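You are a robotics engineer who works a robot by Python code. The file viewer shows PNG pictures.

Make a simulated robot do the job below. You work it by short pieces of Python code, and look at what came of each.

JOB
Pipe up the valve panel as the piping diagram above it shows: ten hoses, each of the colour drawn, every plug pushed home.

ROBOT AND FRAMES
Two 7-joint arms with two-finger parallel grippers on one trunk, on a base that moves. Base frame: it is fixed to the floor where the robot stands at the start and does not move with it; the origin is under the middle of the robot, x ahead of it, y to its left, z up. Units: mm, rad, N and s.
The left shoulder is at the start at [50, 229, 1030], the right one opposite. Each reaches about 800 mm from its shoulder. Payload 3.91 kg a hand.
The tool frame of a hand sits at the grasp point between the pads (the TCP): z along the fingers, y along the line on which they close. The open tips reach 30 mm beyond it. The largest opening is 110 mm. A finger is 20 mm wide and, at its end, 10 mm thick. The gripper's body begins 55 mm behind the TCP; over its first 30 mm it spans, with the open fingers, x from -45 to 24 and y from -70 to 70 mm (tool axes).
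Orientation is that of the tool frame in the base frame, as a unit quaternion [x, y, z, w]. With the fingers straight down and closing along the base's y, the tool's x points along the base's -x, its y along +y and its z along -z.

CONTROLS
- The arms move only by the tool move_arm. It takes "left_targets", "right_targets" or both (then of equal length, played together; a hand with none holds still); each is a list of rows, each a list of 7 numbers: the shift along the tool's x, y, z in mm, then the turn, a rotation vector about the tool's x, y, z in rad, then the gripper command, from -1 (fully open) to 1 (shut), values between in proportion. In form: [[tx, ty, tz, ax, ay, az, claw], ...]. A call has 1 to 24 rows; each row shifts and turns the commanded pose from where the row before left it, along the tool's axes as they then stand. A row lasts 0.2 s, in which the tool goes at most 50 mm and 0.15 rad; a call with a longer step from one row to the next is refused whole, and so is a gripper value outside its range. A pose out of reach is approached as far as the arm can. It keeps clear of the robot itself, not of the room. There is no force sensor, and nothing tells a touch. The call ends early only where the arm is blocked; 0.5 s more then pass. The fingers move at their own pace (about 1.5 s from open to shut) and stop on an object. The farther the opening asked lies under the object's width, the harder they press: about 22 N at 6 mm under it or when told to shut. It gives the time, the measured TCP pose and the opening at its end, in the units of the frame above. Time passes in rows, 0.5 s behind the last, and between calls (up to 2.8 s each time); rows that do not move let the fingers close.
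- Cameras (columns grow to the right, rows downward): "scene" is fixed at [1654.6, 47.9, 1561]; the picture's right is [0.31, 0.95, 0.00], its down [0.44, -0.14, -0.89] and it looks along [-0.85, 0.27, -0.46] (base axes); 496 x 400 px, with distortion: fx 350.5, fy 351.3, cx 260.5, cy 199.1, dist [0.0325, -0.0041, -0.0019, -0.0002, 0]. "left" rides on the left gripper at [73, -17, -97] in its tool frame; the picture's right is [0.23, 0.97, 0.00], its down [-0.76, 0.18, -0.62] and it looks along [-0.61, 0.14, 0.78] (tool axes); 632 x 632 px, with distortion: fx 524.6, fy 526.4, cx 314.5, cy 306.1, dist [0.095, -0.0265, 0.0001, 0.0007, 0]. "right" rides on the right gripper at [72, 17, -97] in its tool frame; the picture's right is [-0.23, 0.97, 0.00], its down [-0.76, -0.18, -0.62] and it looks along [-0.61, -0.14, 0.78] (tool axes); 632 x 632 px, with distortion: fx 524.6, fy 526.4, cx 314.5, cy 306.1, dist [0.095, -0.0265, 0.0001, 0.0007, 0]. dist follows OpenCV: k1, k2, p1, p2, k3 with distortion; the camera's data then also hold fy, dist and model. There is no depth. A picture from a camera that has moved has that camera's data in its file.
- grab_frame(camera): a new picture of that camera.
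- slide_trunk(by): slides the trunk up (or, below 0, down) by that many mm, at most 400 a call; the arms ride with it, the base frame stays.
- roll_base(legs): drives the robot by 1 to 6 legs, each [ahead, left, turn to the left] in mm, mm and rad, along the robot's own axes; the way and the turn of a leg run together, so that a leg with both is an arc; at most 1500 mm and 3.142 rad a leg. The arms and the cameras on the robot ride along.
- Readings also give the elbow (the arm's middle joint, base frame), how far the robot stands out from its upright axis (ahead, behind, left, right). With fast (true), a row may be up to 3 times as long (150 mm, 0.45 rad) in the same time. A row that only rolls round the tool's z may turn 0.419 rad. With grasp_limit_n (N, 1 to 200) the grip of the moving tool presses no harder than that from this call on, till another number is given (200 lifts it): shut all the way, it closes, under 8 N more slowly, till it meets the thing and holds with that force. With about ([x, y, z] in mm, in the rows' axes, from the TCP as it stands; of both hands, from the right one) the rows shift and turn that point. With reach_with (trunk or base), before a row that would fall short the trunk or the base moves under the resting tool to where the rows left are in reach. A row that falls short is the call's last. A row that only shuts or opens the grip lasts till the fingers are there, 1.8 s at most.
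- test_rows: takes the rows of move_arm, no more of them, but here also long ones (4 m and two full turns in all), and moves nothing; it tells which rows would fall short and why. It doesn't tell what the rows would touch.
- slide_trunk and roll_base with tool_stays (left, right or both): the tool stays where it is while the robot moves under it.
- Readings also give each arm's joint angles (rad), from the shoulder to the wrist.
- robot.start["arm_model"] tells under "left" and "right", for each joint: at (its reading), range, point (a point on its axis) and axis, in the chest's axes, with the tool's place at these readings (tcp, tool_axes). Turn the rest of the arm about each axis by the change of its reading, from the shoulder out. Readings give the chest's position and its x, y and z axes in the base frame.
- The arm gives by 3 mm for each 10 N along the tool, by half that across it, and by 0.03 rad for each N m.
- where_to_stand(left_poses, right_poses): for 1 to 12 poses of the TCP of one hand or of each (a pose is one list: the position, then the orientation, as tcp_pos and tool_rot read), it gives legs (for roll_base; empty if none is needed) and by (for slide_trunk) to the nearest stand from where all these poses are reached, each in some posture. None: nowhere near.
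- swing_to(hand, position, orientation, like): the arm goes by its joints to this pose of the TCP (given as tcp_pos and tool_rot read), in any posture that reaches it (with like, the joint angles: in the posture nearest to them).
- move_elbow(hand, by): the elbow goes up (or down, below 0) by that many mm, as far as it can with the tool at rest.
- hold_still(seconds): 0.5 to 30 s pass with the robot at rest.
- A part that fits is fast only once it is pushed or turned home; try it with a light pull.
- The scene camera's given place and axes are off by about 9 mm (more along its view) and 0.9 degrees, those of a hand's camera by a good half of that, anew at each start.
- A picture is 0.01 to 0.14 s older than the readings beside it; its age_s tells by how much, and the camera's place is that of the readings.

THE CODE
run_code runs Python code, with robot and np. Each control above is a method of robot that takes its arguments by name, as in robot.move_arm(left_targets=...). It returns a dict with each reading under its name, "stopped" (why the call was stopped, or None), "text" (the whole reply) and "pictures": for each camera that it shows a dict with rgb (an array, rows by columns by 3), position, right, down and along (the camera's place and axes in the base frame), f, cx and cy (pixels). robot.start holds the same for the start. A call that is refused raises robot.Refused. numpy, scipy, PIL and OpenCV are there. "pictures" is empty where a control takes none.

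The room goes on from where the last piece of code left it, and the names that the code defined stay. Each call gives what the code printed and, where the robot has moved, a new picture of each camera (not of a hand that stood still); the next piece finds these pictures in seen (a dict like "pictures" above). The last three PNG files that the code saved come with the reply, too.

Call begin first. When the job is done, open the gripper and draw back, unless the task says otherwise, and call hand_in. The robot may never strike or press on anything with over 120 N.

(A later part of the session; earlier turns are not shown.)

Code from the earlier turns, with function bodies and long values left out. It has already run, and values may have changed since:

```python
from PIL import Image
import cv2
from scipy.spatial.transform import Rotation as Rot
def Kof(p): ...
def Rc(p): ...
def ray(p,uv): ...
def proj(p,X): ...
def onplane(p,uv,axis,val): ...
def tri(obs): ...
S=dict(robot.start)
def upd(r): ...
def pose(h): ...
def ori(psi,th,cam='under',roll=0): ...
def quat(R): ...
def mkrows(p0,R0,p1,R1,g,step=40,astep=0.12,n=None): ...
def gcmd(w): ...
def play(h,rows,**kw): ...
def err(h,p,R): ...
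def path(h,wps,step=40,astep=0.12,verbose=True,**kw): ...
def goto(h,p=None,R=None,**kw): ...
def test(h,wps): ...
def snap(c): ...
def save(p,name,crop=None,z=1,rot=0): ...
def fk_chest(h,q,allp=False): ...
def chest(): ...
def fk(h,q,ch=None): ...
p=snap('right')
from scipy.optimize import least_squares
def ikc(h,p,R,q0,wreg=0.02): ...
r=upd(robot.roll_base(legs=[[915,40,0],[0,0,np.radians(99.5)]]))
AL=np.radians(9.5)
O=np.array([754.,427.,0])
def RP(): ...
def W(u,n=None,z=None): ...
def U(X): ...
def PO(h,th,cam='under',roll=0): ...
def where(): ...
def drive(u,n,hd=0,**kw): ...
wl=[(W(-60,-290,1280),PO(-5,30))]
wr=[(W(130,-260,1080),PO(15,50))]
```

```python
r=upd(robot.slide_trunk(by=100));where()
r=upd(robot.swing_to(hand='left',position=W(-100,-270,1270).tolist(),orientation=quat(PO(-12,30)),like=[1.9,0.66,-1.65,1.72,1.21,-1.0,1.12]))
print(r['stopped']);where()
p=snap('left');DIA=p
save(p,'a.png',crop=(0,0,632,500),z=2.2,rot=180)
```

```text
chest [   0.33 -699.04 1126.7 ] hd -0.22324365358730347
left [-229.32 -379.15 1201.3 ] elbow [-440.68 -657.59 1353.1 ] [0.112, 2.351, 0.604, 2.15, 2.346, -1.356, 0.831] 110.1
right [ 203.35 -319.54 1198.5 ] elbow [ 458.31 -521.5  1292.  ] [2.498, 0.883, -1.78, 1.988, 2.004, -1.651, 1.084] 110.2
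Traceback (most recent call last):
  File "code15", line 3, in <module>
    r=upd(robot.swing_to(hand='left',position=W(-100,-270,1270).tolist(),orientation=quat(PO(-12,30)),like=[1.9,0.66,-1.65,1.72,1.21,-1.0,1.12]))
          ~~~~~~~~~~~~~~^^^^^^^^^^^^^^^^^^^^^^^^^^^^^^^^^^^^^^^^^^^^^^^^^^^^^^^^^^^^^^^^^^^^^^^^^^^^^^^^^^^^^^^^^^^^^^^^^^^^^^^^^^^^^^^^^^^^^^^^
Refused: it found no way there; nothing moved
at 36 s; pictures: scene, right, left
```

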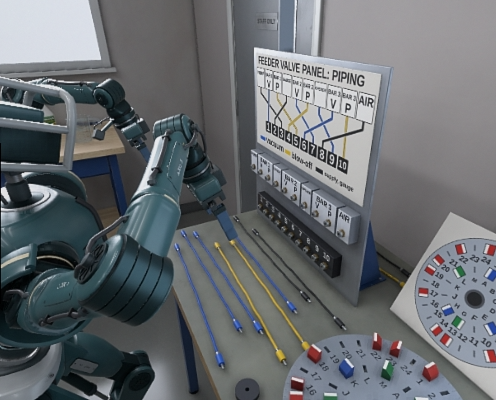

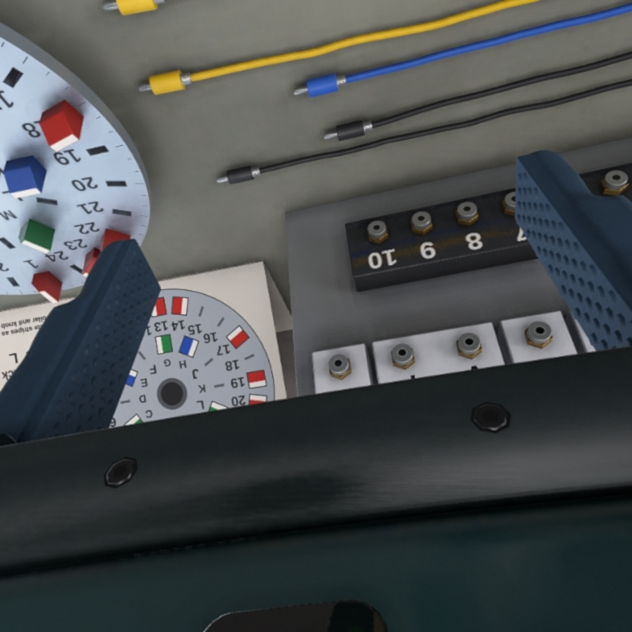

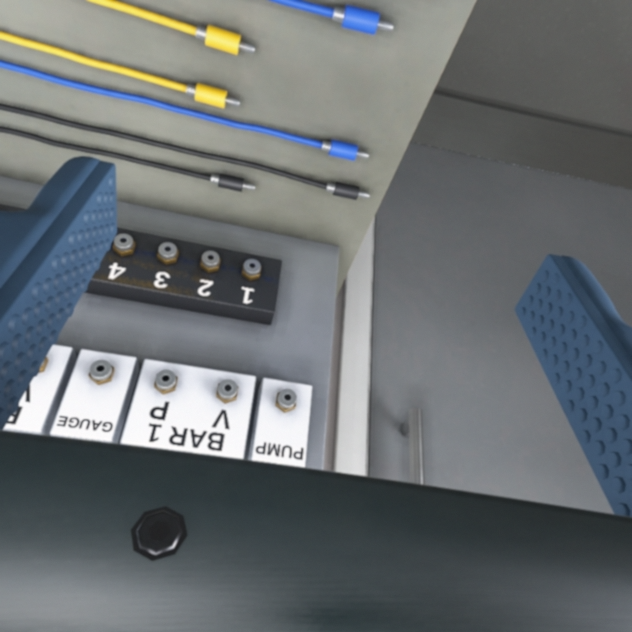

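```python
try:
    r=upd(robot.swing_to(hand='left',position=W(-200,-250,1150).tolist(),orientation=quat(PO(0,62)),like=[2.2,0.8,-1.75,1.75,1.7,-1.5,1.1]))
    print(r['stopped'])
except robot.Refused as e: print(e)
where()
wr=[(W(90,-260,1290),PO(10,32))]
t=test('right',wr);print(t)
if 'every' in t:
    path('right',wr)
    p=snap('right');DIA=p
    save(p,'a.png',crop=(0,0,632,500),z=2.2,rot=180)
```

```text
None
chest [   0.38 -698.75 1131.2 ] hd -0.22324365358730347
left [-200.45 -249.64 1150.5 ] elbow [-458.02 -476.44 1253.  ] [2.19, 0.902, -1.663, 2.007, 1.646, -1.548, 1.101] 110.1
right [ 203.22 -319.73 1198.9 ] elbow [ 457.84 -520.71 1297.6 ] [2.492, 0.887, -1.778, 1.997, 1.998, -1.648, 1.089] 110.2
every row is in reach
right at [883.1, 183.8, 1291.2] err [-2.58 -1.62  1.2 ] [ 0.06 -0.02  0.04] w 110.2
at 42 s; pictures: scene, right, left, a.png
```

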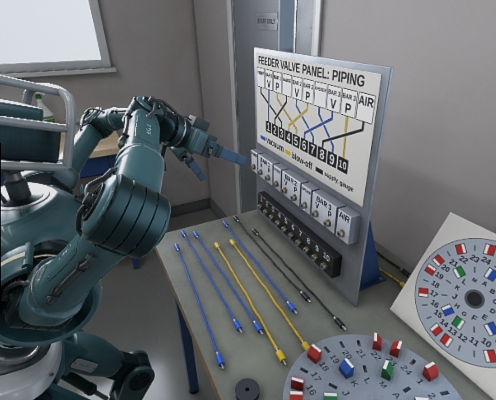

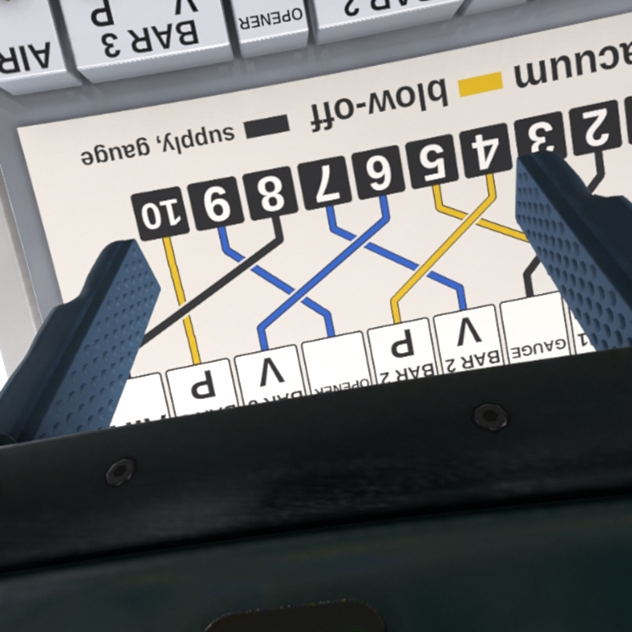

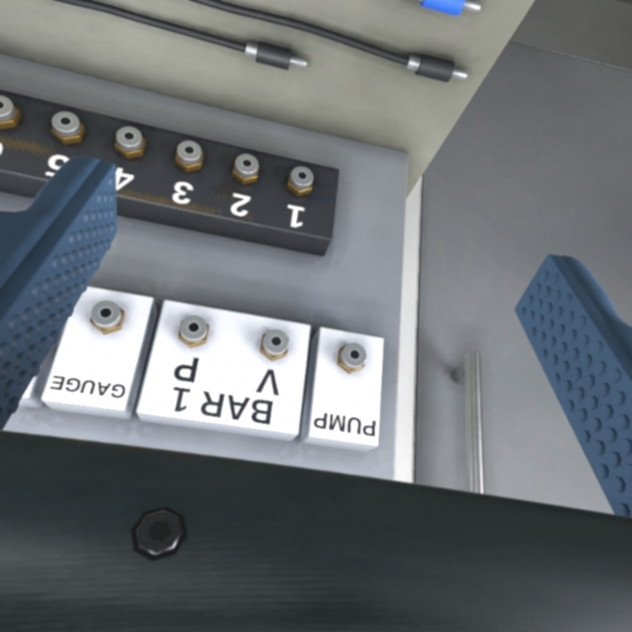

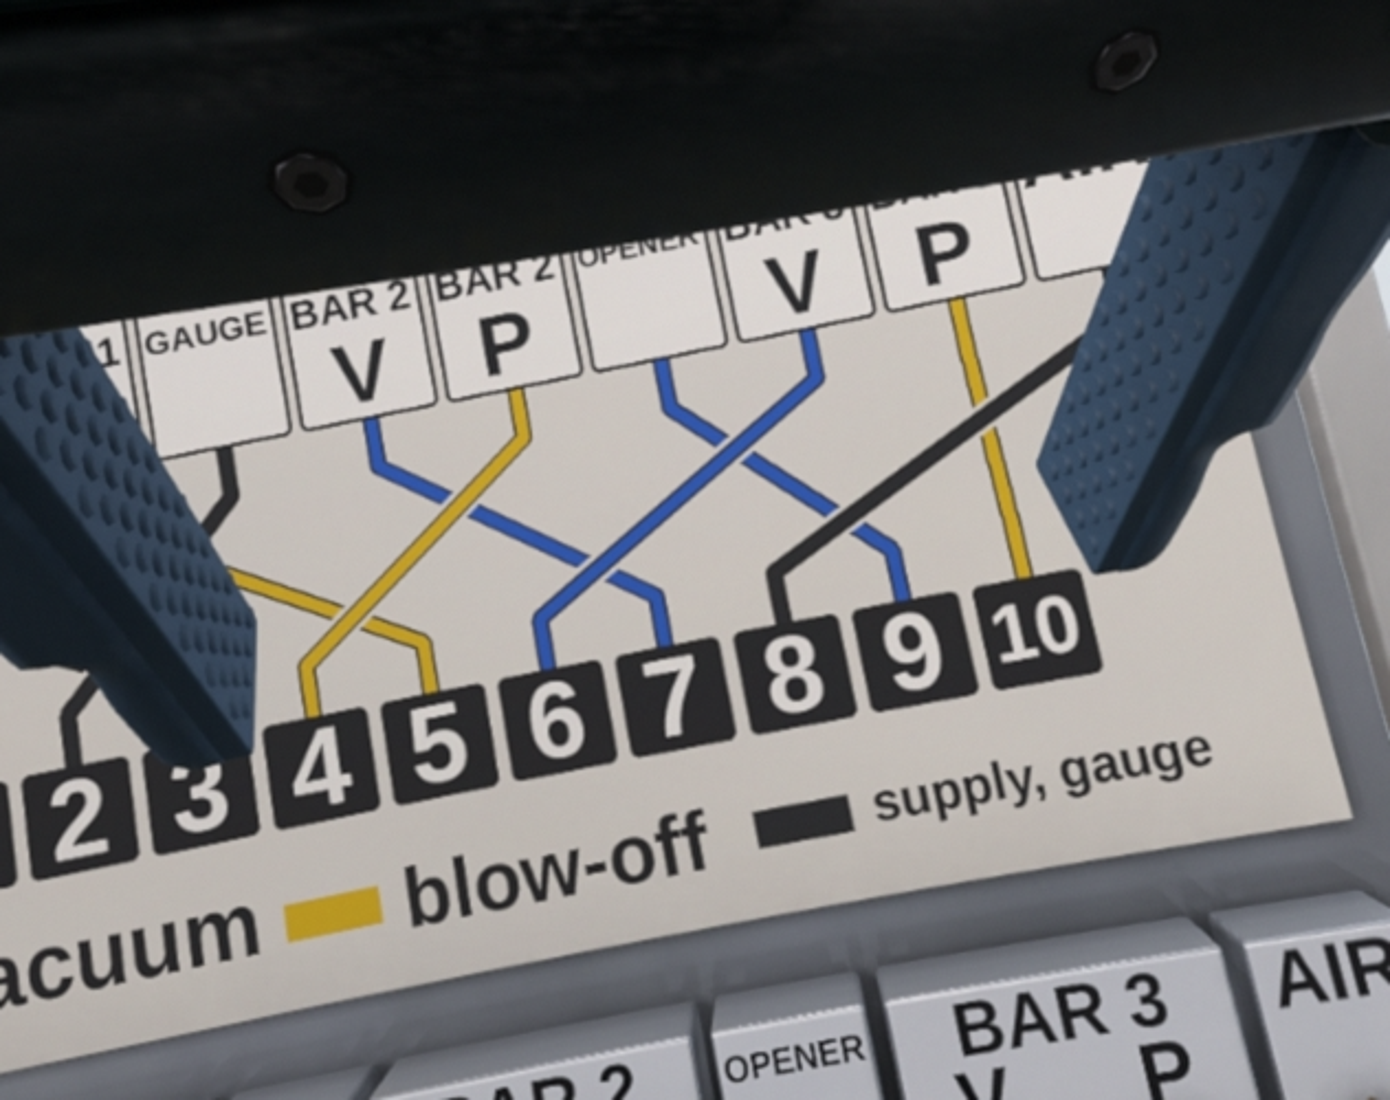

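```python
goto('right',W(180,-260,1200),PO(0,55))
wl=[(W(-150,-290,1300),PO(-8,28))]
t=test('left',wl);print(t)
if 'every' in t:
    path('left',wl)
    p=snap('left');DIA2=p
    save(p,'a.png',crop=(0,0,632,500),z=2.2,rot=180)
```

```text
right at [976.7, 202.4, 1198.9] err [ 2.26  2.13 -1.1 ] [-0.23 -0.12  0.25] w 110.2
every row is in reach
left at [655.8, 116.9, 1300.0] err [1.88 0.68 0.  ] [ 0.05 -0.18 -0.1 ] w 110.1
at 45 s; pictures: scene, right, left, a.png
```

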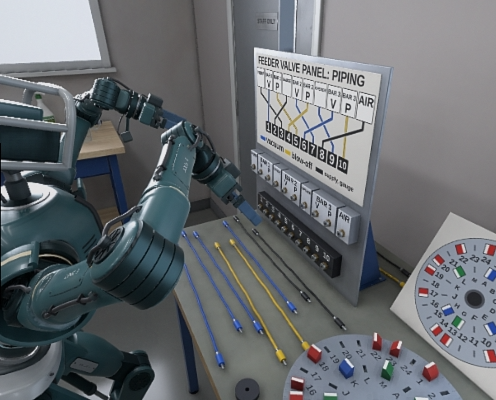

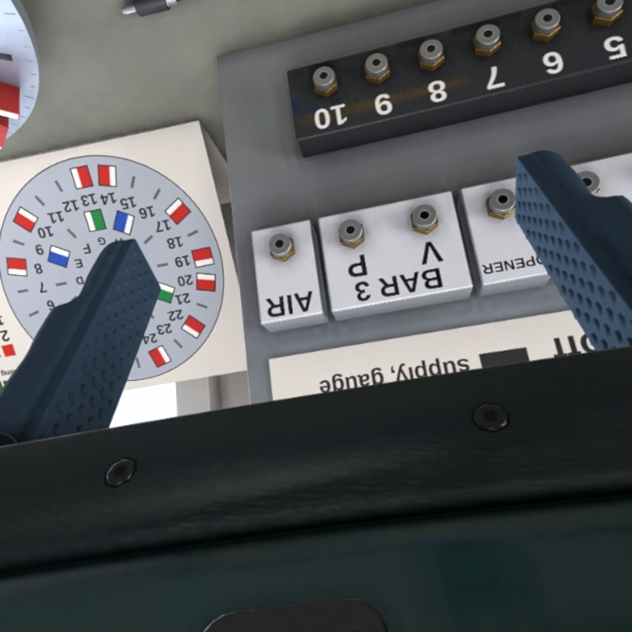

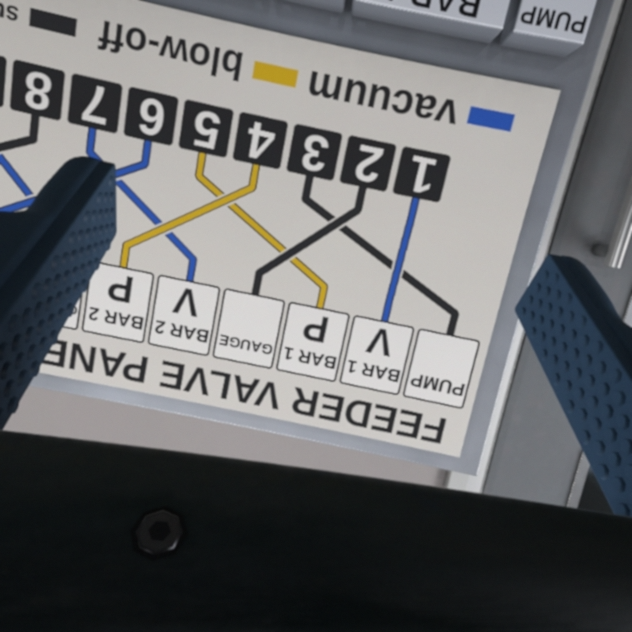

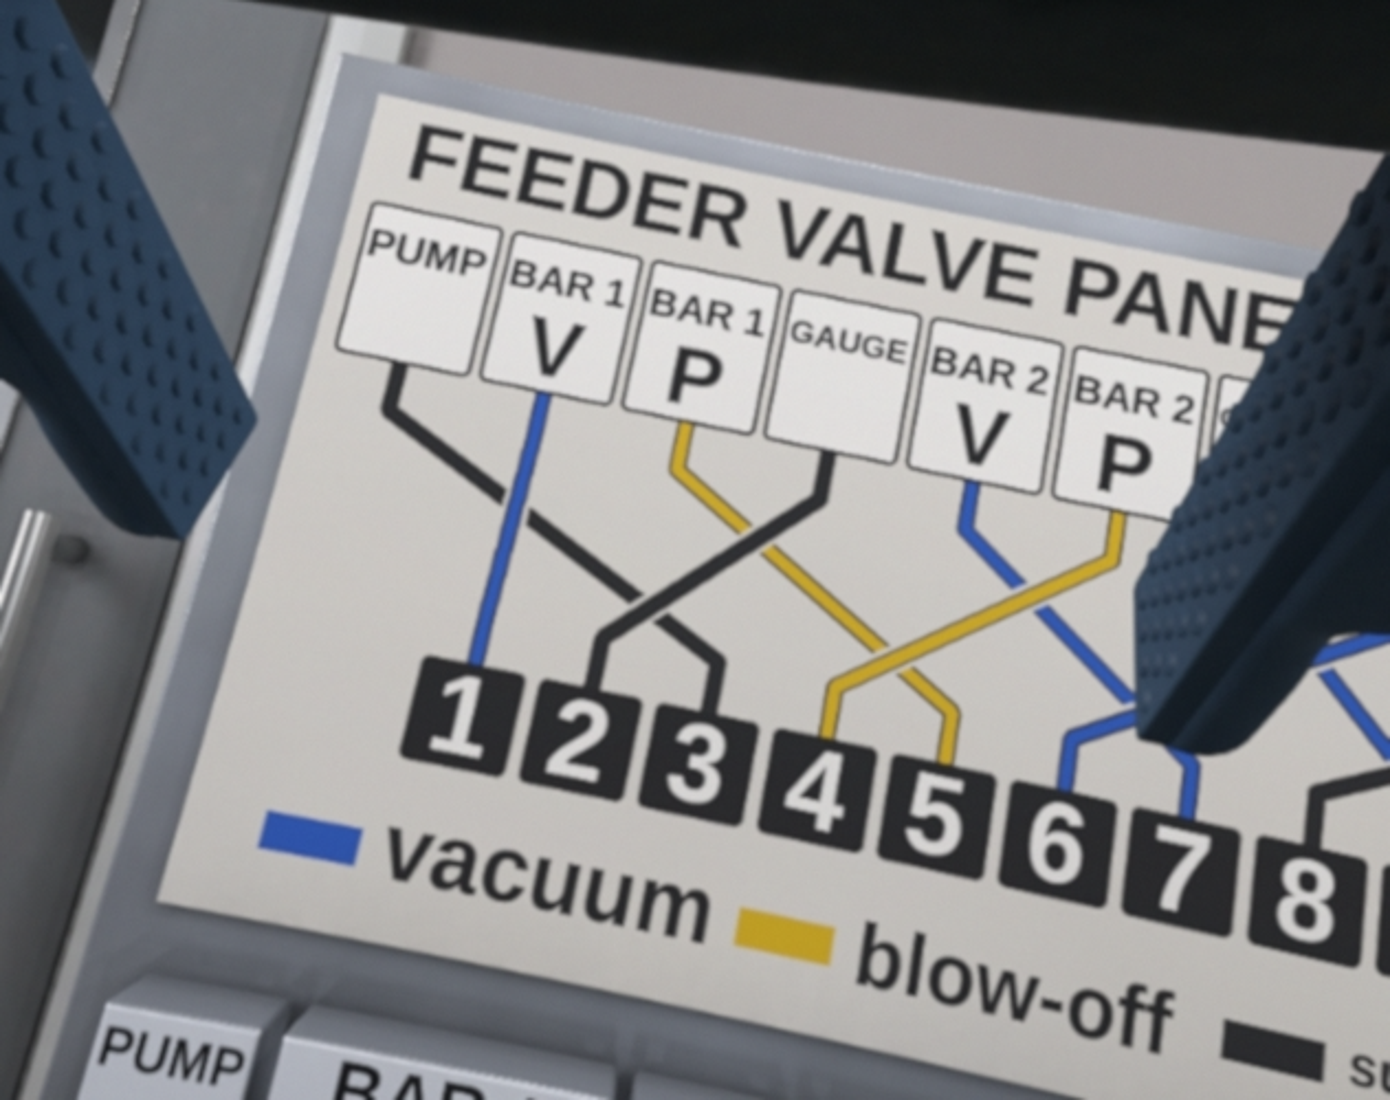

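```python
VIEWS=[]
def view(h,wait=True,store=True):
    if wait: upd(robot.hold_still(seconds=0.5))
    p=dict(snap(h));p['hand']=h;p['tcp']=pose(h);p['q']=list(S[h+'_joint angles']);p['chest']=chest();p['fk']=fk(h,p['q']);p['w']=S[h+'_width']
    if store: VIEWS.append(p)
    return p
def mosaic(ps,name,cols=3,crop=(0,0,632,480),z=0.75,rot=180):
    ims=[]
    for p in ps:
        im=Image.fromarray(p['rgb'] if isinstance(p,dict) else p).crop(crop);im=im.resize((int(im.width*z),int(im.height*z)),Image.BICUBIC).rotate(rot);ims.append(im)
    w,hh=ims[0].size;M=Image.new('RGB',(w*min(cols,len(ims)),hh*((len(ims)+cols-1)//cols)))
    for i,im in enumerate(ims): M.paste(im,(w*(i%cols),hh*(i//cols)))
    M.save(name)
def safe_goto(h,p,R,**kw):
    t=test(h,[(p,R)])
    if 'every' not in t: print('SKIP',U(p),t[:200]);return False
    goto(h,p,R,**kw);return True
goto('left',W(-300,-300,1150),PO(0,62))
for (u,n,z,hd,th,ro) in [(170,-180,1100,0,58,0),(170,-100,1060,0,62,0),(170,-80,980,0,62,0),(100,-90,990,30,60,0),(200,-110,1000,35,55,0),(100,-130,1050,-20,55,0),(40,-160,1080,10,50,20),(0,-160,1080,10,62,-20),(-60,-100,1000,20,62,0),(-50,-110,1120,15,62,0),(100,-100,1130,0,62,0),(200,-90,1130,20,70,0)]:
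    if safe_goto('right',W(u,n,z),PO(hd,th,roll=ro),verbose=False): view('right')
mosaic(VIEWS,'a.png',cols=4,z=0.6)
```

```text
left at [508.2, 80.9, 1151.7] err [ 0.57 -0.7   1.7 ] [-0.26  0.26  0.1 ] w 110.1
at 68 s; pictures: scene, right, left, a.png
```

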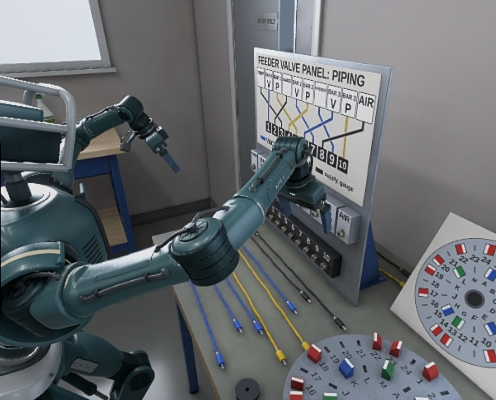

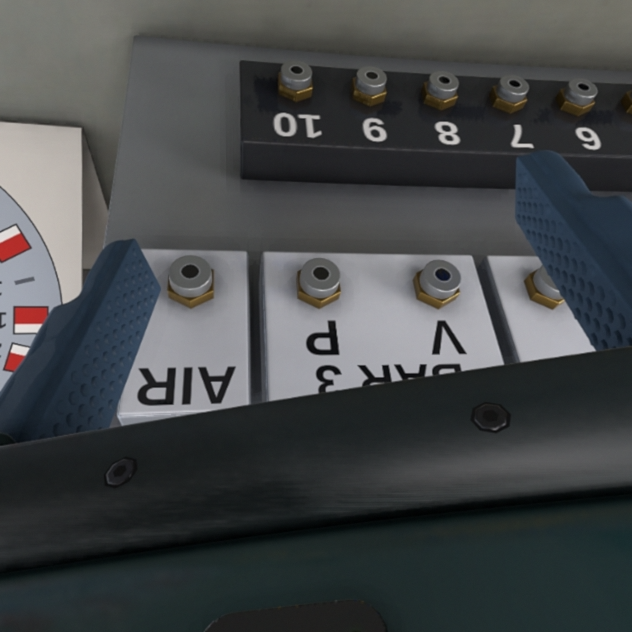

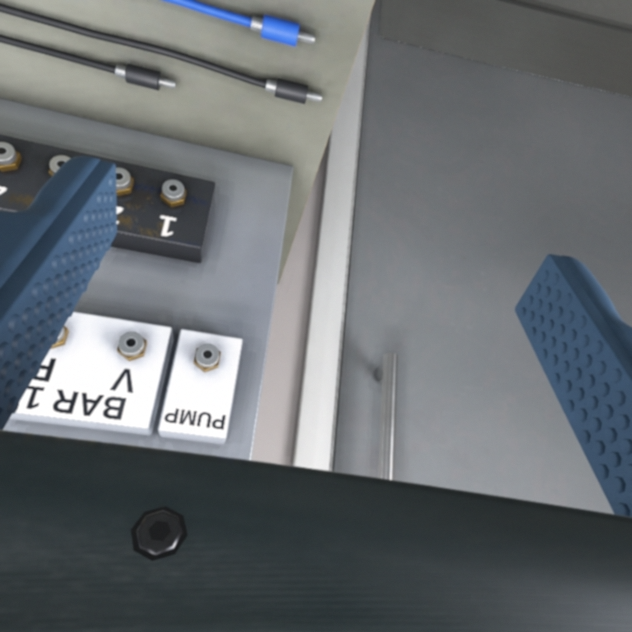

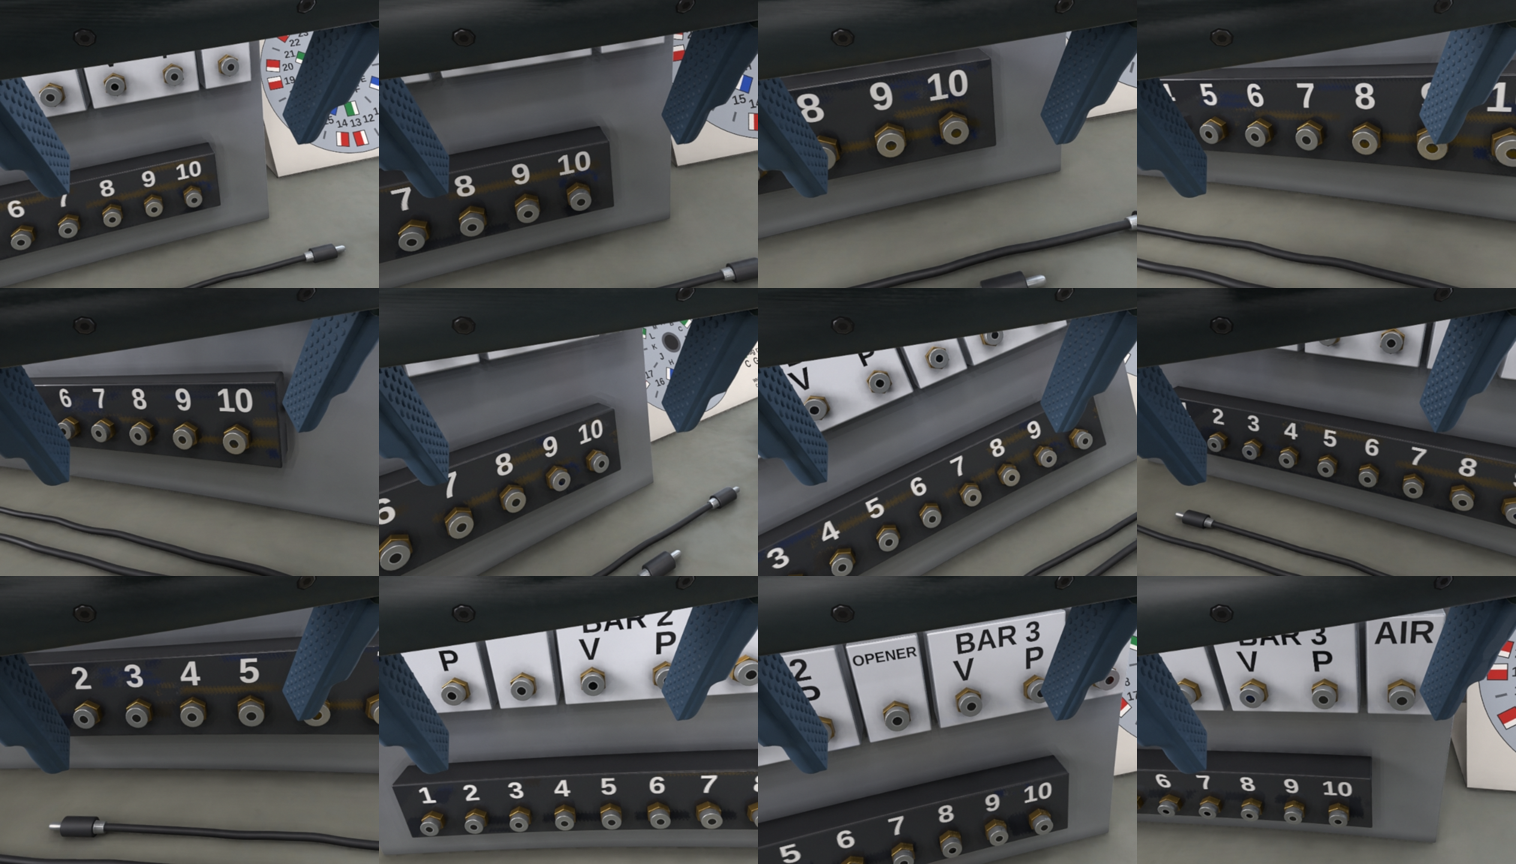

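```python
goto('right',W(280,-280,1150),PO(0,62))
for (u,n,z,hd,th,ro) in [(170,-180,1100,0,58,0),(170,-100,1060,0,62,0),(170,-80,980,0,62,0),(100,-90,990,30,60,0),(200,-110,1000,35,55,0),(100,-130,1050,-20,55,0),(40,-160,1080,10,50,20),(0,-160,1080,10,62,-20),(-60,-100,1000,20,62,0),(-50,-110,1120,15,62,0),(100,-100,1130,0,62,0),(200,-90,1130,20,70,0)]:
    if safe_goto('left',W(-u,n,z),PO(-hd,th,roll=-ro),verbose=False): view('left')
goto('left',W(-250,-250,1130),PO(0,62))
mosaic(VIEWS[12:],'a.png',cols=4,z=0.6)
save(VIEWS[2],'b.png',crop=(200,120,560,330),z=4,rot=180)
v=VIEWS
print(U(tri([(v[11],(296,69)),(v[0],(632-193/0.6,480-198/0.6)),(v[2],(632-(956-758)/0.6,480-132/0.6))])[0]))
print(U(tri([(v[11],(190,271)),(v[0],(632-230/0.6,480-67/0.6))])[0]))
```

```text
right at [1077.2, 197.0, 1149.5] err [ 0.83 -0.05 -0.5 ] [-0.15 -0.2   0.32] w 110.2
left at [614.1, 219.3, 1096.4] err [-1.94 -2.11 -3.6 ] [0.03 0.05 0.05] w 110.1
left at [568.5, 308.5, 1132.2] err [-3.1   3.28  2.2 ] [ 0.35 -0.23 -0.08] w 110.1
left at [548.9, 136.2, 1131.0] err [ 0.21 -2.97  1.  ] [-0.19  0.35  0.12] w 110.1
[184.84 -13.49 934.38]
[ 236.68  -14.9  1071.34]
at 93 s; pictures: scene, right, left, a.png, b.png
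```

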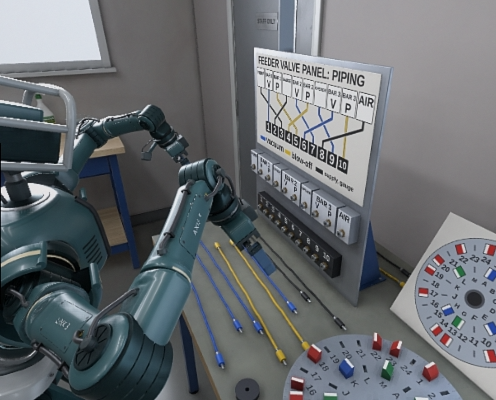

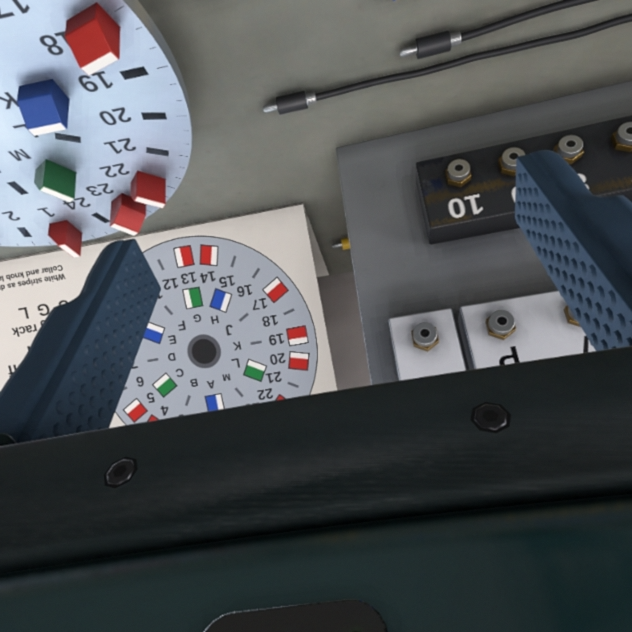

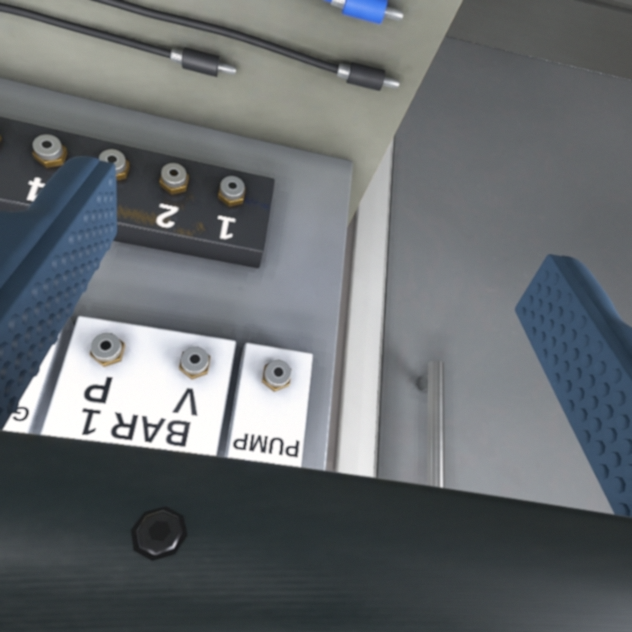

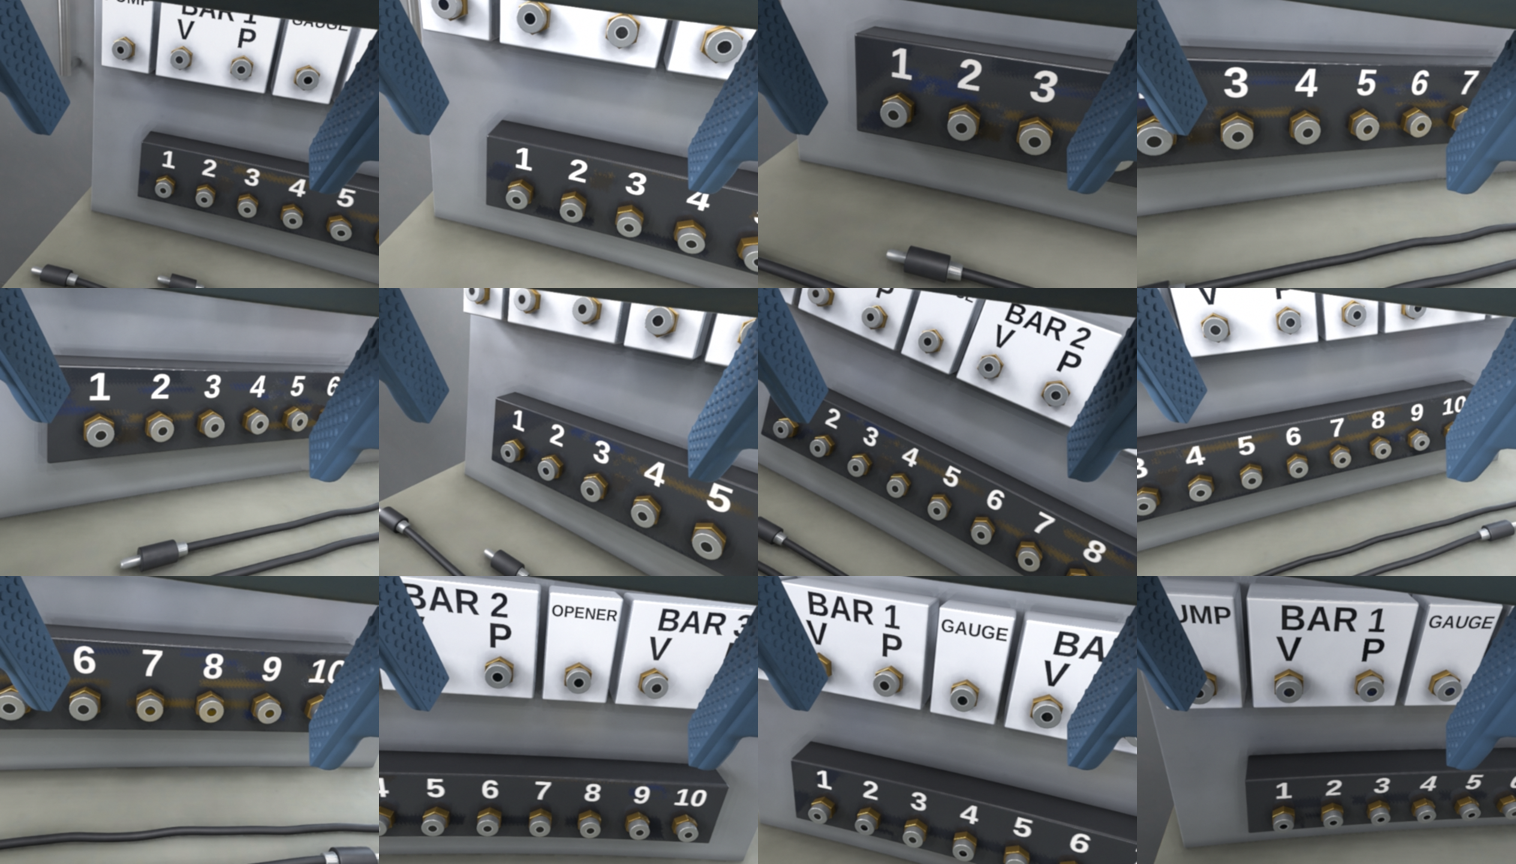

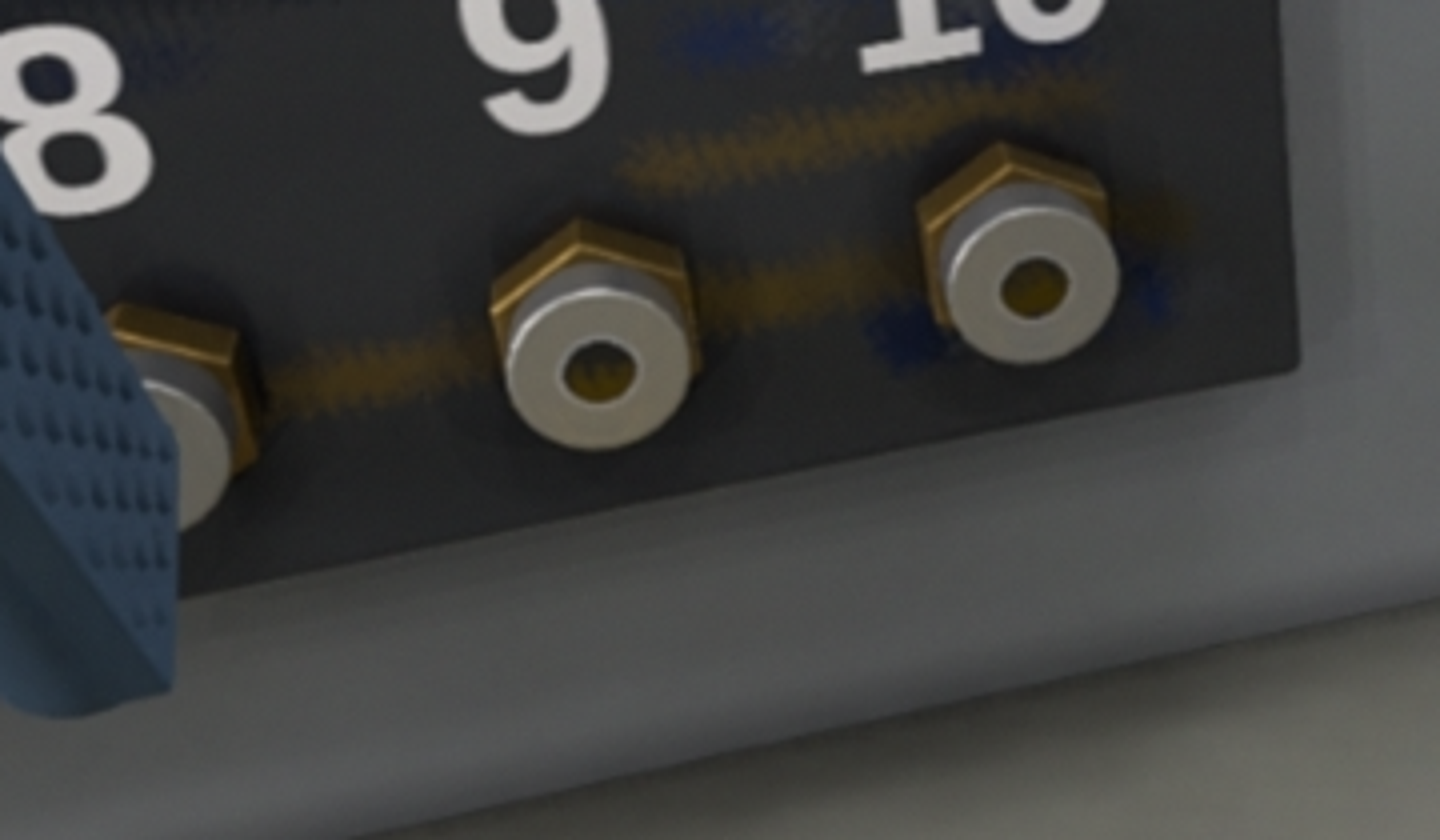

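```python
SOCK={}
for j in range(1,11):
    SOCK['L%d'%j]=W(184.8-44*(10-j),-13.5,934);SOCK['U%d'%j]=W(236.7-56*(10-j),-15,1071)
def patch(p,C,e1,e2,half,res):
    g=np.arange(-half,half+1e-6,res);A,B=np.meshgrid(g,g)
    X=C+A.reshape(-1,1)*e1+B.reshape(-1,1)*e2
    uv=proj(p,X).reshape(len(g),len(g),2).astype(np.float32)
    return cv2.remap(p['rgb'],uv[...,0],uv[...,1],cv2.INTER_CUBIC,borderValue=0),g
def findhole(p,C,search=8,res=0.2):
    c=(C-p['position'])@Rc(p)
    if c[2]<40 or abs(c[0]/c[2])>0.7 or abs(c[1]/c[2])>0.7: return None
    uv=proj(p,C)
    if not(8<uv[0]<624 and 8<uv[1]<500): return None
    e1=RP()[:,0];e2=np.array([0,0,-1.])
    im,g=patch(p,C,e1,e2,search+7,res);gr=im.astype(np.float32)[...,2]
    t=np.arange(-7,7+1e-6,res);r=np.hypot(*np.meshgrid(t,t))
    T=np.clip((r-3.2)/1.0+0.5,0,1).astype(np.float32);M=(r<6.5).astype(np.float32)
    sc_=cv2.matchTemplate(gr,T,cv2.TM_CCOEFF_NORMED,mask=M);sc_[~np.isfinite(sc_)]=0;sc_[sc_>1.01]=0
    iy,ix=np.unravel_index(np.argmax(sc_),sc_.shape)
    if not(0<ix<sc_.shape[1]-1 and 0<iy<sc_.shape[0]-1): return None
    def sub(a,b,c): return 0.5*(a-c)/(a-2*b+c) if a-2*b+c<0 else 0
    dx=(ix+sub(*sc_[iy,ix-1:ix+2]))*res-search;dy=(iy+sub(*sc_[iy-1:iy+2,ix]))*res-search
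    return proj(p,C+dx*e1+dy*e2),float(sc_[iy,ix]),(dx,-dy)
OBS=[]
for i,p in enumerate(VIEWS):
    s=''
    for k,C in SOCK.items():
        f=findhole(p,C,12)
        if f and f[1]>0.9: OBS.append((i,k,f[0]));s+=' %s(%.1f,%.1f|%.2f)'%(k,*f[2],f[1])
    print(i,s)
```

```text
0  L6(7.3,0.1|0.97) L7(5.8,-0.2|0.98) U7(7.8,-0.6|0.98) L8(4.5,-0.4|0.98) U8(5.7,-0.7|0.97) L9(3.2,-0.7|0.98) U9(3.7,-0.8|0.99) L10(2.2,-1.0|0.98) U10(2.0,-0.8|0.98)
1  L7(5.6,1.3|0.96) L8(3.6,1.0|0.97) L9(1.8,0.6|0.98) L10(0.2,0.2|0.99)
2  L9(1.8,-2.6|0.97) L10(0.0,-2.7|0.99)
3  L5(4.9,-1.8|0.97) L6(2.4,-1.8|0.97) L7(0.2,-1.9|0.97) L8(-1.8,-1.9|0.97) L9(-3.6,-2.0|0.97)
4  L7(1.7,-2.2|0.97) L8(-0.1,-2.2|0.98) L9(-1.8,-2.2|0.98) L10(-3.2,-2.2|0.98)
5  L7(5.8,0.0|0.98) L8(4.5,-0.4|0.98) L9(3.3,-0.8|0.98) L10(2.3,-1.2|0.98)
6  L5(3.3,-0.1|0.96) U5(6.1,-0.9|0.93) L6(1.9,-0.3|0.97) U6(3.8,-1.0|0.97) L7(0.7,-0.6|0.98) U7(1.7,-1.0|0.97) L8(-0.4,-0.8|0.98) L9(-1.4,-1.1|0.98) L10(-2.2,-1.4|0.98)
7  L2(5.6,-1.6|0.97) L3(3.9,-1.8|0.97) L4(2.2,-2.0|0.98) L5(0.8,-2.2|0.98) L6(-0.5,-2.3|0.98) U6(1.0,-2.4|0.97) L7(-1.5,-2.5|0.98) L8(-2.5,-2.7|0.98)
8  L2(3.6,-2.1|0.96) L3(1.4,-2.2|0.97) L4(-0.6,-2.3|0.97) L5(-2.5,-2.4|0.98)
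9  L1(6.4,3.0|0.96) L2(4.3,2.5|0.95) L3(2.4,2.2|0.97) U3(6.7,1.3|0.95) L4(0.7,1.7|0.97) U4(3.8,1.2|0.96) L5(-0.8,1.4|0.98) U5(1.1,1.0|0.96) L6(-2.2,0.9|0.98) L7(-3.4,0.5|0.98)
10  U7(4.4,2.1|0.96) L8(1.6,3.0|0.96) U8(1.7,2.0|0.98) L9(0.1,2.5|0.96) L10(-1.2,2.0|0.98) U10(-2.6,1.6|0.94)
11  L6(6.0,1.6|0.95) L7(4.1,1.1|0.94) L8(2.4,0.9|0.95) U8(3.8,1.0|0.95) L9(0.9,0.4|0.96) U9(1.5,1.0|0.98) L10(-0.4,-0.1|0.97) U10(-0.6,0.8|0.98)
12  L1(-2.9,0.2|0.98) U1(-2.0,7.0|0.99) L2(-1.8,0.2|0.98) U2(-1.0,7.2|0.99) L3(-0.6,0.2|0.99) U3(0.1,7.3|0.98) L4(0.6,0.2|0.99) U4(1.3,7.5|0.99) L5(1.9,0.3|0.99)
13  L1(-5.9,-0.4|0.99) U1(-5.0,8.2|0.99) L2(-4.2,-0.5|0.99) U2(-3.5,8.2|0.98) L3(-2.5,-0.6|0.98) U3(-1.8,8.2|0.97) L4(-0.7,-0.7|0.98) U4(0.1,8.2|0.96)
14  L1(-4.7,3.3|0.98) L2(-2.9,3.3|0.97) L3(-1.1,3.4|0.97)
15  L2(-5.2,2.5|0.97) L3(-4.0,2.5|0.98) L4(-2.8,2.4|0.99) L5(-1.4,2.3|0.98) L6(0.1,2.2|0.99)
16  L1(-6.1,3.5|0.98) L2(-5.2,3.5|0.99) L3(-4.3,3.5|0.99) L4(-3.3,3.4|0.99) L5(-2.3,3.4|0.99)
17  L1(-5.9,-1.3|0.98) U1(-4.1,7.1|0.95) L2(-4.2,-1.4|0.99) U2(-2.7,7.2|0.96) L3(-2.6,-1.5|0.99) U3(-1.0,7.3|0.98) L4(-0.9,-1.6|0.98) U4(0.7,7.4|0.98) L5(1.0,-1.6|0.98)
18  L1(-6.9,-2.1|0.98) L2(-5.8,-2.2|0.99) U2(-4.0,5.1|0.99) L3(-4.5,-2.2|0.98) U3(-2.9,5.3|0.99) L4(-3.3,-2.2|0.99) U4(-1.6,5.3|0.99) L5(-1.9,-2.3|0.99) U5(-0.3,5.5|0.98) L6(-0.5,-2.3|0.99) U6(1.2,5.6|0.98) L7(1.1,-2.3|0.99)
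19  L4(-4.2,2.2|0.99) L5(-3.2,2.3|0.99) U5(-1.4,9.0|0.98) L6(-2.1,2.2|0.99) U6(-0.4,9.1|0.98) L7(-0.9,2.3|0.98) U7(0.6,9.2|0.99) L8(0.3,2.3|0.99) L9(1.5,2.2|0.98)
20  L6(-4.7,2.1|0.98) L7(-3.3,2.0|0.98) L8(-1.9,2.1|0.99) L9(-0.4,2.1|0.99)
21  L5(-6.3,-1.9|0.98) L6(-4.9,-2.1|0.98) U6(-2.5,6.5|0.98) L7(-3.4,-2.3|0.99) U7(-1.1,6.5|0.99) L8(-1.8,-2.3|0.99) U8(0.5,6.4|0.99) L9(-0.1,-2.6|0.98) L10(1.7,-2.8|0.99)
22  L1(-5.3,-2.5|0.98) L2(-4.0,-2.7|0.98) L3(-2.7,-2.8|0.99) U3(-1.3,5.8|0.99) L4(-1.2,-3.1|0.98) U4(0.1,5.7|0.99) U5(1.5,5.7|0.98)
23  L1(-3.9,-1.8|0.97) L2(-2.6,-2.2|0.97) U2(-2.0,6.5|0.98) L3(-1.1,-2.2|0.97) U3(-0.7,6.4|0.98) L4(0.5,-2.6|0.97) U4(0.7,6.2|0.98) L5(2.2,-2.8|0.97)
at 93 s; pictures: none, as the robot has not moved
```

```python
NOM={}
for h in('right','left'):
    vs=[p for p in VIEWS if p['hand']==h]
    ts=np.array([p['tcp'][1].T@(p['position']-p['tcp'][0]) for p in vs]);Rs=Rot.from_matrix([p['tcp'][1].T@Rc(p) for p in vs]);Rm=Rs.mean()
    NOM[h]=(ts.mean(0),Rm.as_matrix())
    print(h,ts.mean(0),ts.std(0),np.degrees((Rs*Rm.inv()).as_rotvec()).std(0))
    d=np.array([U(p['fk'][0])-U(p['tcp'][0]) for p in vs]);print(' fk-tcp',d.mean(0),d.std(0),np.degrees([Rot.from_matrix(p['fk'][1]@p['tcp'][1].T).as_rotvec() for p in vs]).std(0))
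def toolcam(p):
    t,R=NOM[p['hand']];Rt=Rot.from_matrix(Rc(p)).as_matrix()@R.T;return p['position']-Rt@t,Rt
KEYS=list(SOCK)
def pj(Xc,p):
    x=Xc[:,0]/Xc[:,2];y=Xc[:,1]/Xc[:,2];r2=x*x+y*y;k1,k2,p1,p2,k3=p['dist'];f=1+k1*r2+k2*r2*r2
    return np.c_[p['f']*(x*f+2*p1*x*y+p2*(r2+2*x*x))+p['cx'],p['fy']*(y*f+p1*(r2+2*y*y)+2*p2*x*y)+p['cy']]
def rv(v): return Rot.from_rotvec(v).as_matrix()
BYV=[([KEYS.index(k) for i_,k,_ in OBS if i_==i],np.array([uv for i_,k,uv in OBS if i_==i])) for i in range(len(VIEWS))]
S0=np.array([SOCK[k] for k in KEYS])
def unpack(x):
    Sx=S0+x[:60].reshape(20,3);he={}
    for j,h in enumerate(('right','left')):
        a=x[60+6*j:66+6*j];he[h]=(NOM[h][0]+a[:3],rv(a[3:]/200)@NOM[h][1])
    return Sx,he,x[72:].reshape(-1,6)
def resid(x):
    Sx,he,dv=unpack(x);out=[]
    for p,(ks,uvs),d in zip(VIEWS,BYV,dv):
        pt=p['tcp'][0]+d[:3];Rt=rv(d[3:]/200)@p['tcp'][1];t,R=he[p['hand']]
        out.append(((pj((Sx[ks]-(pt+Rt@t))@(Rt@R),p)-uvs)/0.2).ravel())
        out.append(d[:3]/0.5);out.append(d[3:]/200/0.002)
    out.append(x[60:72]/5)
    return np.concatenate(out)
r=least_squares(resid,np.zeros(72+6*len(VIEWS)),loss='soft_l1',f_scale=2)
Sx,HE,dv=unpack(r.x)
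print(r.cost,len(r.fun),np.std(r.fun));print(r.x[60:72].reshape(2,6))
for k,X in zip(KEYS,Sx): print(k,U(X))
print(dv.std(0))
cov=np.linalg.inv(r.jac.T@r.jac);print(np.sqrt(np.diag(cov))[60:72],np.sqrt(np.diag(cov))[:6])
```

```text
right [ 72.61  17.36 -97.36] [0.52 0.72 0.8 ] [0.05 0.06 0.08]
 fk-tcp [-0.28 -0.32  0.36] [0.5  0.88 0.91] [0.09 0.05 0.06]
left [ 73.44 -17.54 -97.05] [0.87 0.84 1.09] [0.08 0.08 0.08]
 fk-tcp [-0.46  0.22  0.48] [1.27 0.9  0.91] [0.08 0.08 0.07]
36.81265629473462 478 0.4098837613936661
[[  7.37  -1.61 -10.96  -0.46  -1.21  -0.5 ]
 [ -2.69  -4.44   7.35   0.03   0.03   0.54]]
L1 [-208.69  -14.06  934.2 ]
U1 [-262.99  -13.43 1074.38]
L2 [-164.61  -14.38  934.26]
U2 [-206.85  -13.83 1074.42]
L3 [-120.54  -14.64  934.31]
U3 [-150.73  -14.19 1074.47]
L4 [-76.48 -15.   934.4 ]
U4 [ -94.63  -14.61 1074.5 ]
L5 [-32.44 -15.3  934.47]
U5 [ -38.55  -15.03 1074.56]
L6 [ 11.55 -15.72 934.62]
U6 [  17.47  -15.48 1074.57]
L7 [ 55.56 -16.03 934.65]
U7 [  73.41  -16.06 1074.65]
L8 [ 99.53 -16.32 934.72]
U8 [ 129.34  -16.58 1074.73]
L9 [143.51 -16.68 934.73]
U9 [ 185.29  -16.83 1074.72]
L10 [187.52 -16.96 934.72]
U10 [ 241.31  -17.27 1074.76]
[0.43 0.34 0.45 0.12 0.13 0.18]
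[0.69 0.61 1.11 0.31 0.3  0.3  0.66 0.55 1.12 0.29 0.3  0.3 ] [0.53 0.6  1.17 0.65 0.74 1.19]
at 93 s; pictures: none, as the robot has not moved
```

```python
LOC=np.array([[ (int(k[1:])-5.5)*(44 if k[0]=='L' else 56),0,0 if k[0]=='L' else 140] for k in KEYS])
O0=W(-10.7,-15.4,934.5)
def unpack(x):
    Sx=O0+x[:3]+LOC@rv([0,0,np.radians(9.07)+x[3]/200]).T;he={}
    for j,h in enumerate(('right','left')):
        a=x[4+6*j:10+6*j];he[h]=(NOM[h][0]+a[:3],rv(a[3:]/200)@NOM[h][1])
    return Sx,he,x[16:].reshape(-1,6)
def resid(x):
    Sx,he,dv=unpack(x);out=[]
    for p,(ks,uvs),d in zip(VIEWS,BYV,dv):
        pt=p['tcp'][0]+d[:3];Rt=rv(d[3:]/200)@p['tcp'][1];t,R=he[p['hand']]
        out.append(((pj((Sx[ks]-(pt+Rt@t))@(Rt@R),p)-uvs)/0.1).ravel())
        out.append(d[:3]/0.45);out.append(d[3:]/200/0.001)
    out.append(x[4:16]/8)
    return np.concatenate(out)
r=least_squares(resid,np.zeros(16+6*len(VIEWS)),loss='soft_l1',f_scale=2)
Sx,HE,dv=unpack(r.x)
print(r.cost,np.std(r.fun),r.x[:4]);print(r.x[4:16].reshape(2,6));print(dv.std(0))
cov=np.linalg.inv(r.jac.T@r.jac);print(np.sqrt(np.diag(cov))[:16])
AL=np.radians(9.07)+r.x[3]/200;O=O0+r.x[:3];ZL=O[2];O[2]=0;ZU=ZL+140
SOCK={k:X for k,X in zip(KEYS,Sx)}
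print(np.degrees(AL),O,ZL,U(SOCK['L1']),U(SOCK['U10']))
tr=np.array([p['tcp'][0]+d[:3] for p,d in zip(VIEWS,dv)])
print('cam',(np.array([toolcam(p)[0] for p in VIEWS])-tr).std(0),'fk',(np.array([p['fk'][0] for p in VIEWS])-tr).std(0))
def setcam(p,pt,Rt):
    t,R=HE[p['hand']];q=dict(p);q['position']=pt+Rt@t;Rw=Rt@R;q['right'],q['down'],q['along']=Rw.T;q['tool']=(pt,Rt);return q
def toolview(p): return setcam(p,np.zeros(3),np.eye(3))
for h,p in(('right',VIEWS[2]),('left',VIEWS[14])):
    q=toolview(p);im=cv2.resize(p['rgb'],None,fx=2,fy=2,interpolation=cv2.INTER_CUBIC)
    for sy in(-1,1):
        pts=[[x,sy*55,z] for x,z in[(10,-30),(10,30),(-10,30),(-10,-30)]]
        uv=(proj(q,pts)*2+0.5).astype(np.int32);cv2.polylines(im,[uv],False,(255,0,0),1)
    save(im[:1000],h+'.png')
```

```text
80.28587412037092 0.6085086962194987 [0.23 0.03 0.28 0.22]
[[  7.52  -2.03 -10.84  -0.7   -1.5   -0.59]
 [ -2.77  -4.64   7.43  -0.14  -0.14   0.64]]
[0.49 0.41 0.49 0.1  0.13 0.18]
[0.4  0.39 1.01 0.21 0.55 0.43 0.95 0.14 0.1  0.19 0.53 0.41 0.96 0.13 0.08 0.19]
9.132981735371395 [746.22 410.08   0.  ] 934.7803436384487 [-198.     -0.    934.78] [ 252.     -0.   1074.78]
cam [0.59 0.65 0.5 ] fk [0.77 0.75 0.77]
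at 93 s; pictures: right.png, left.png
```

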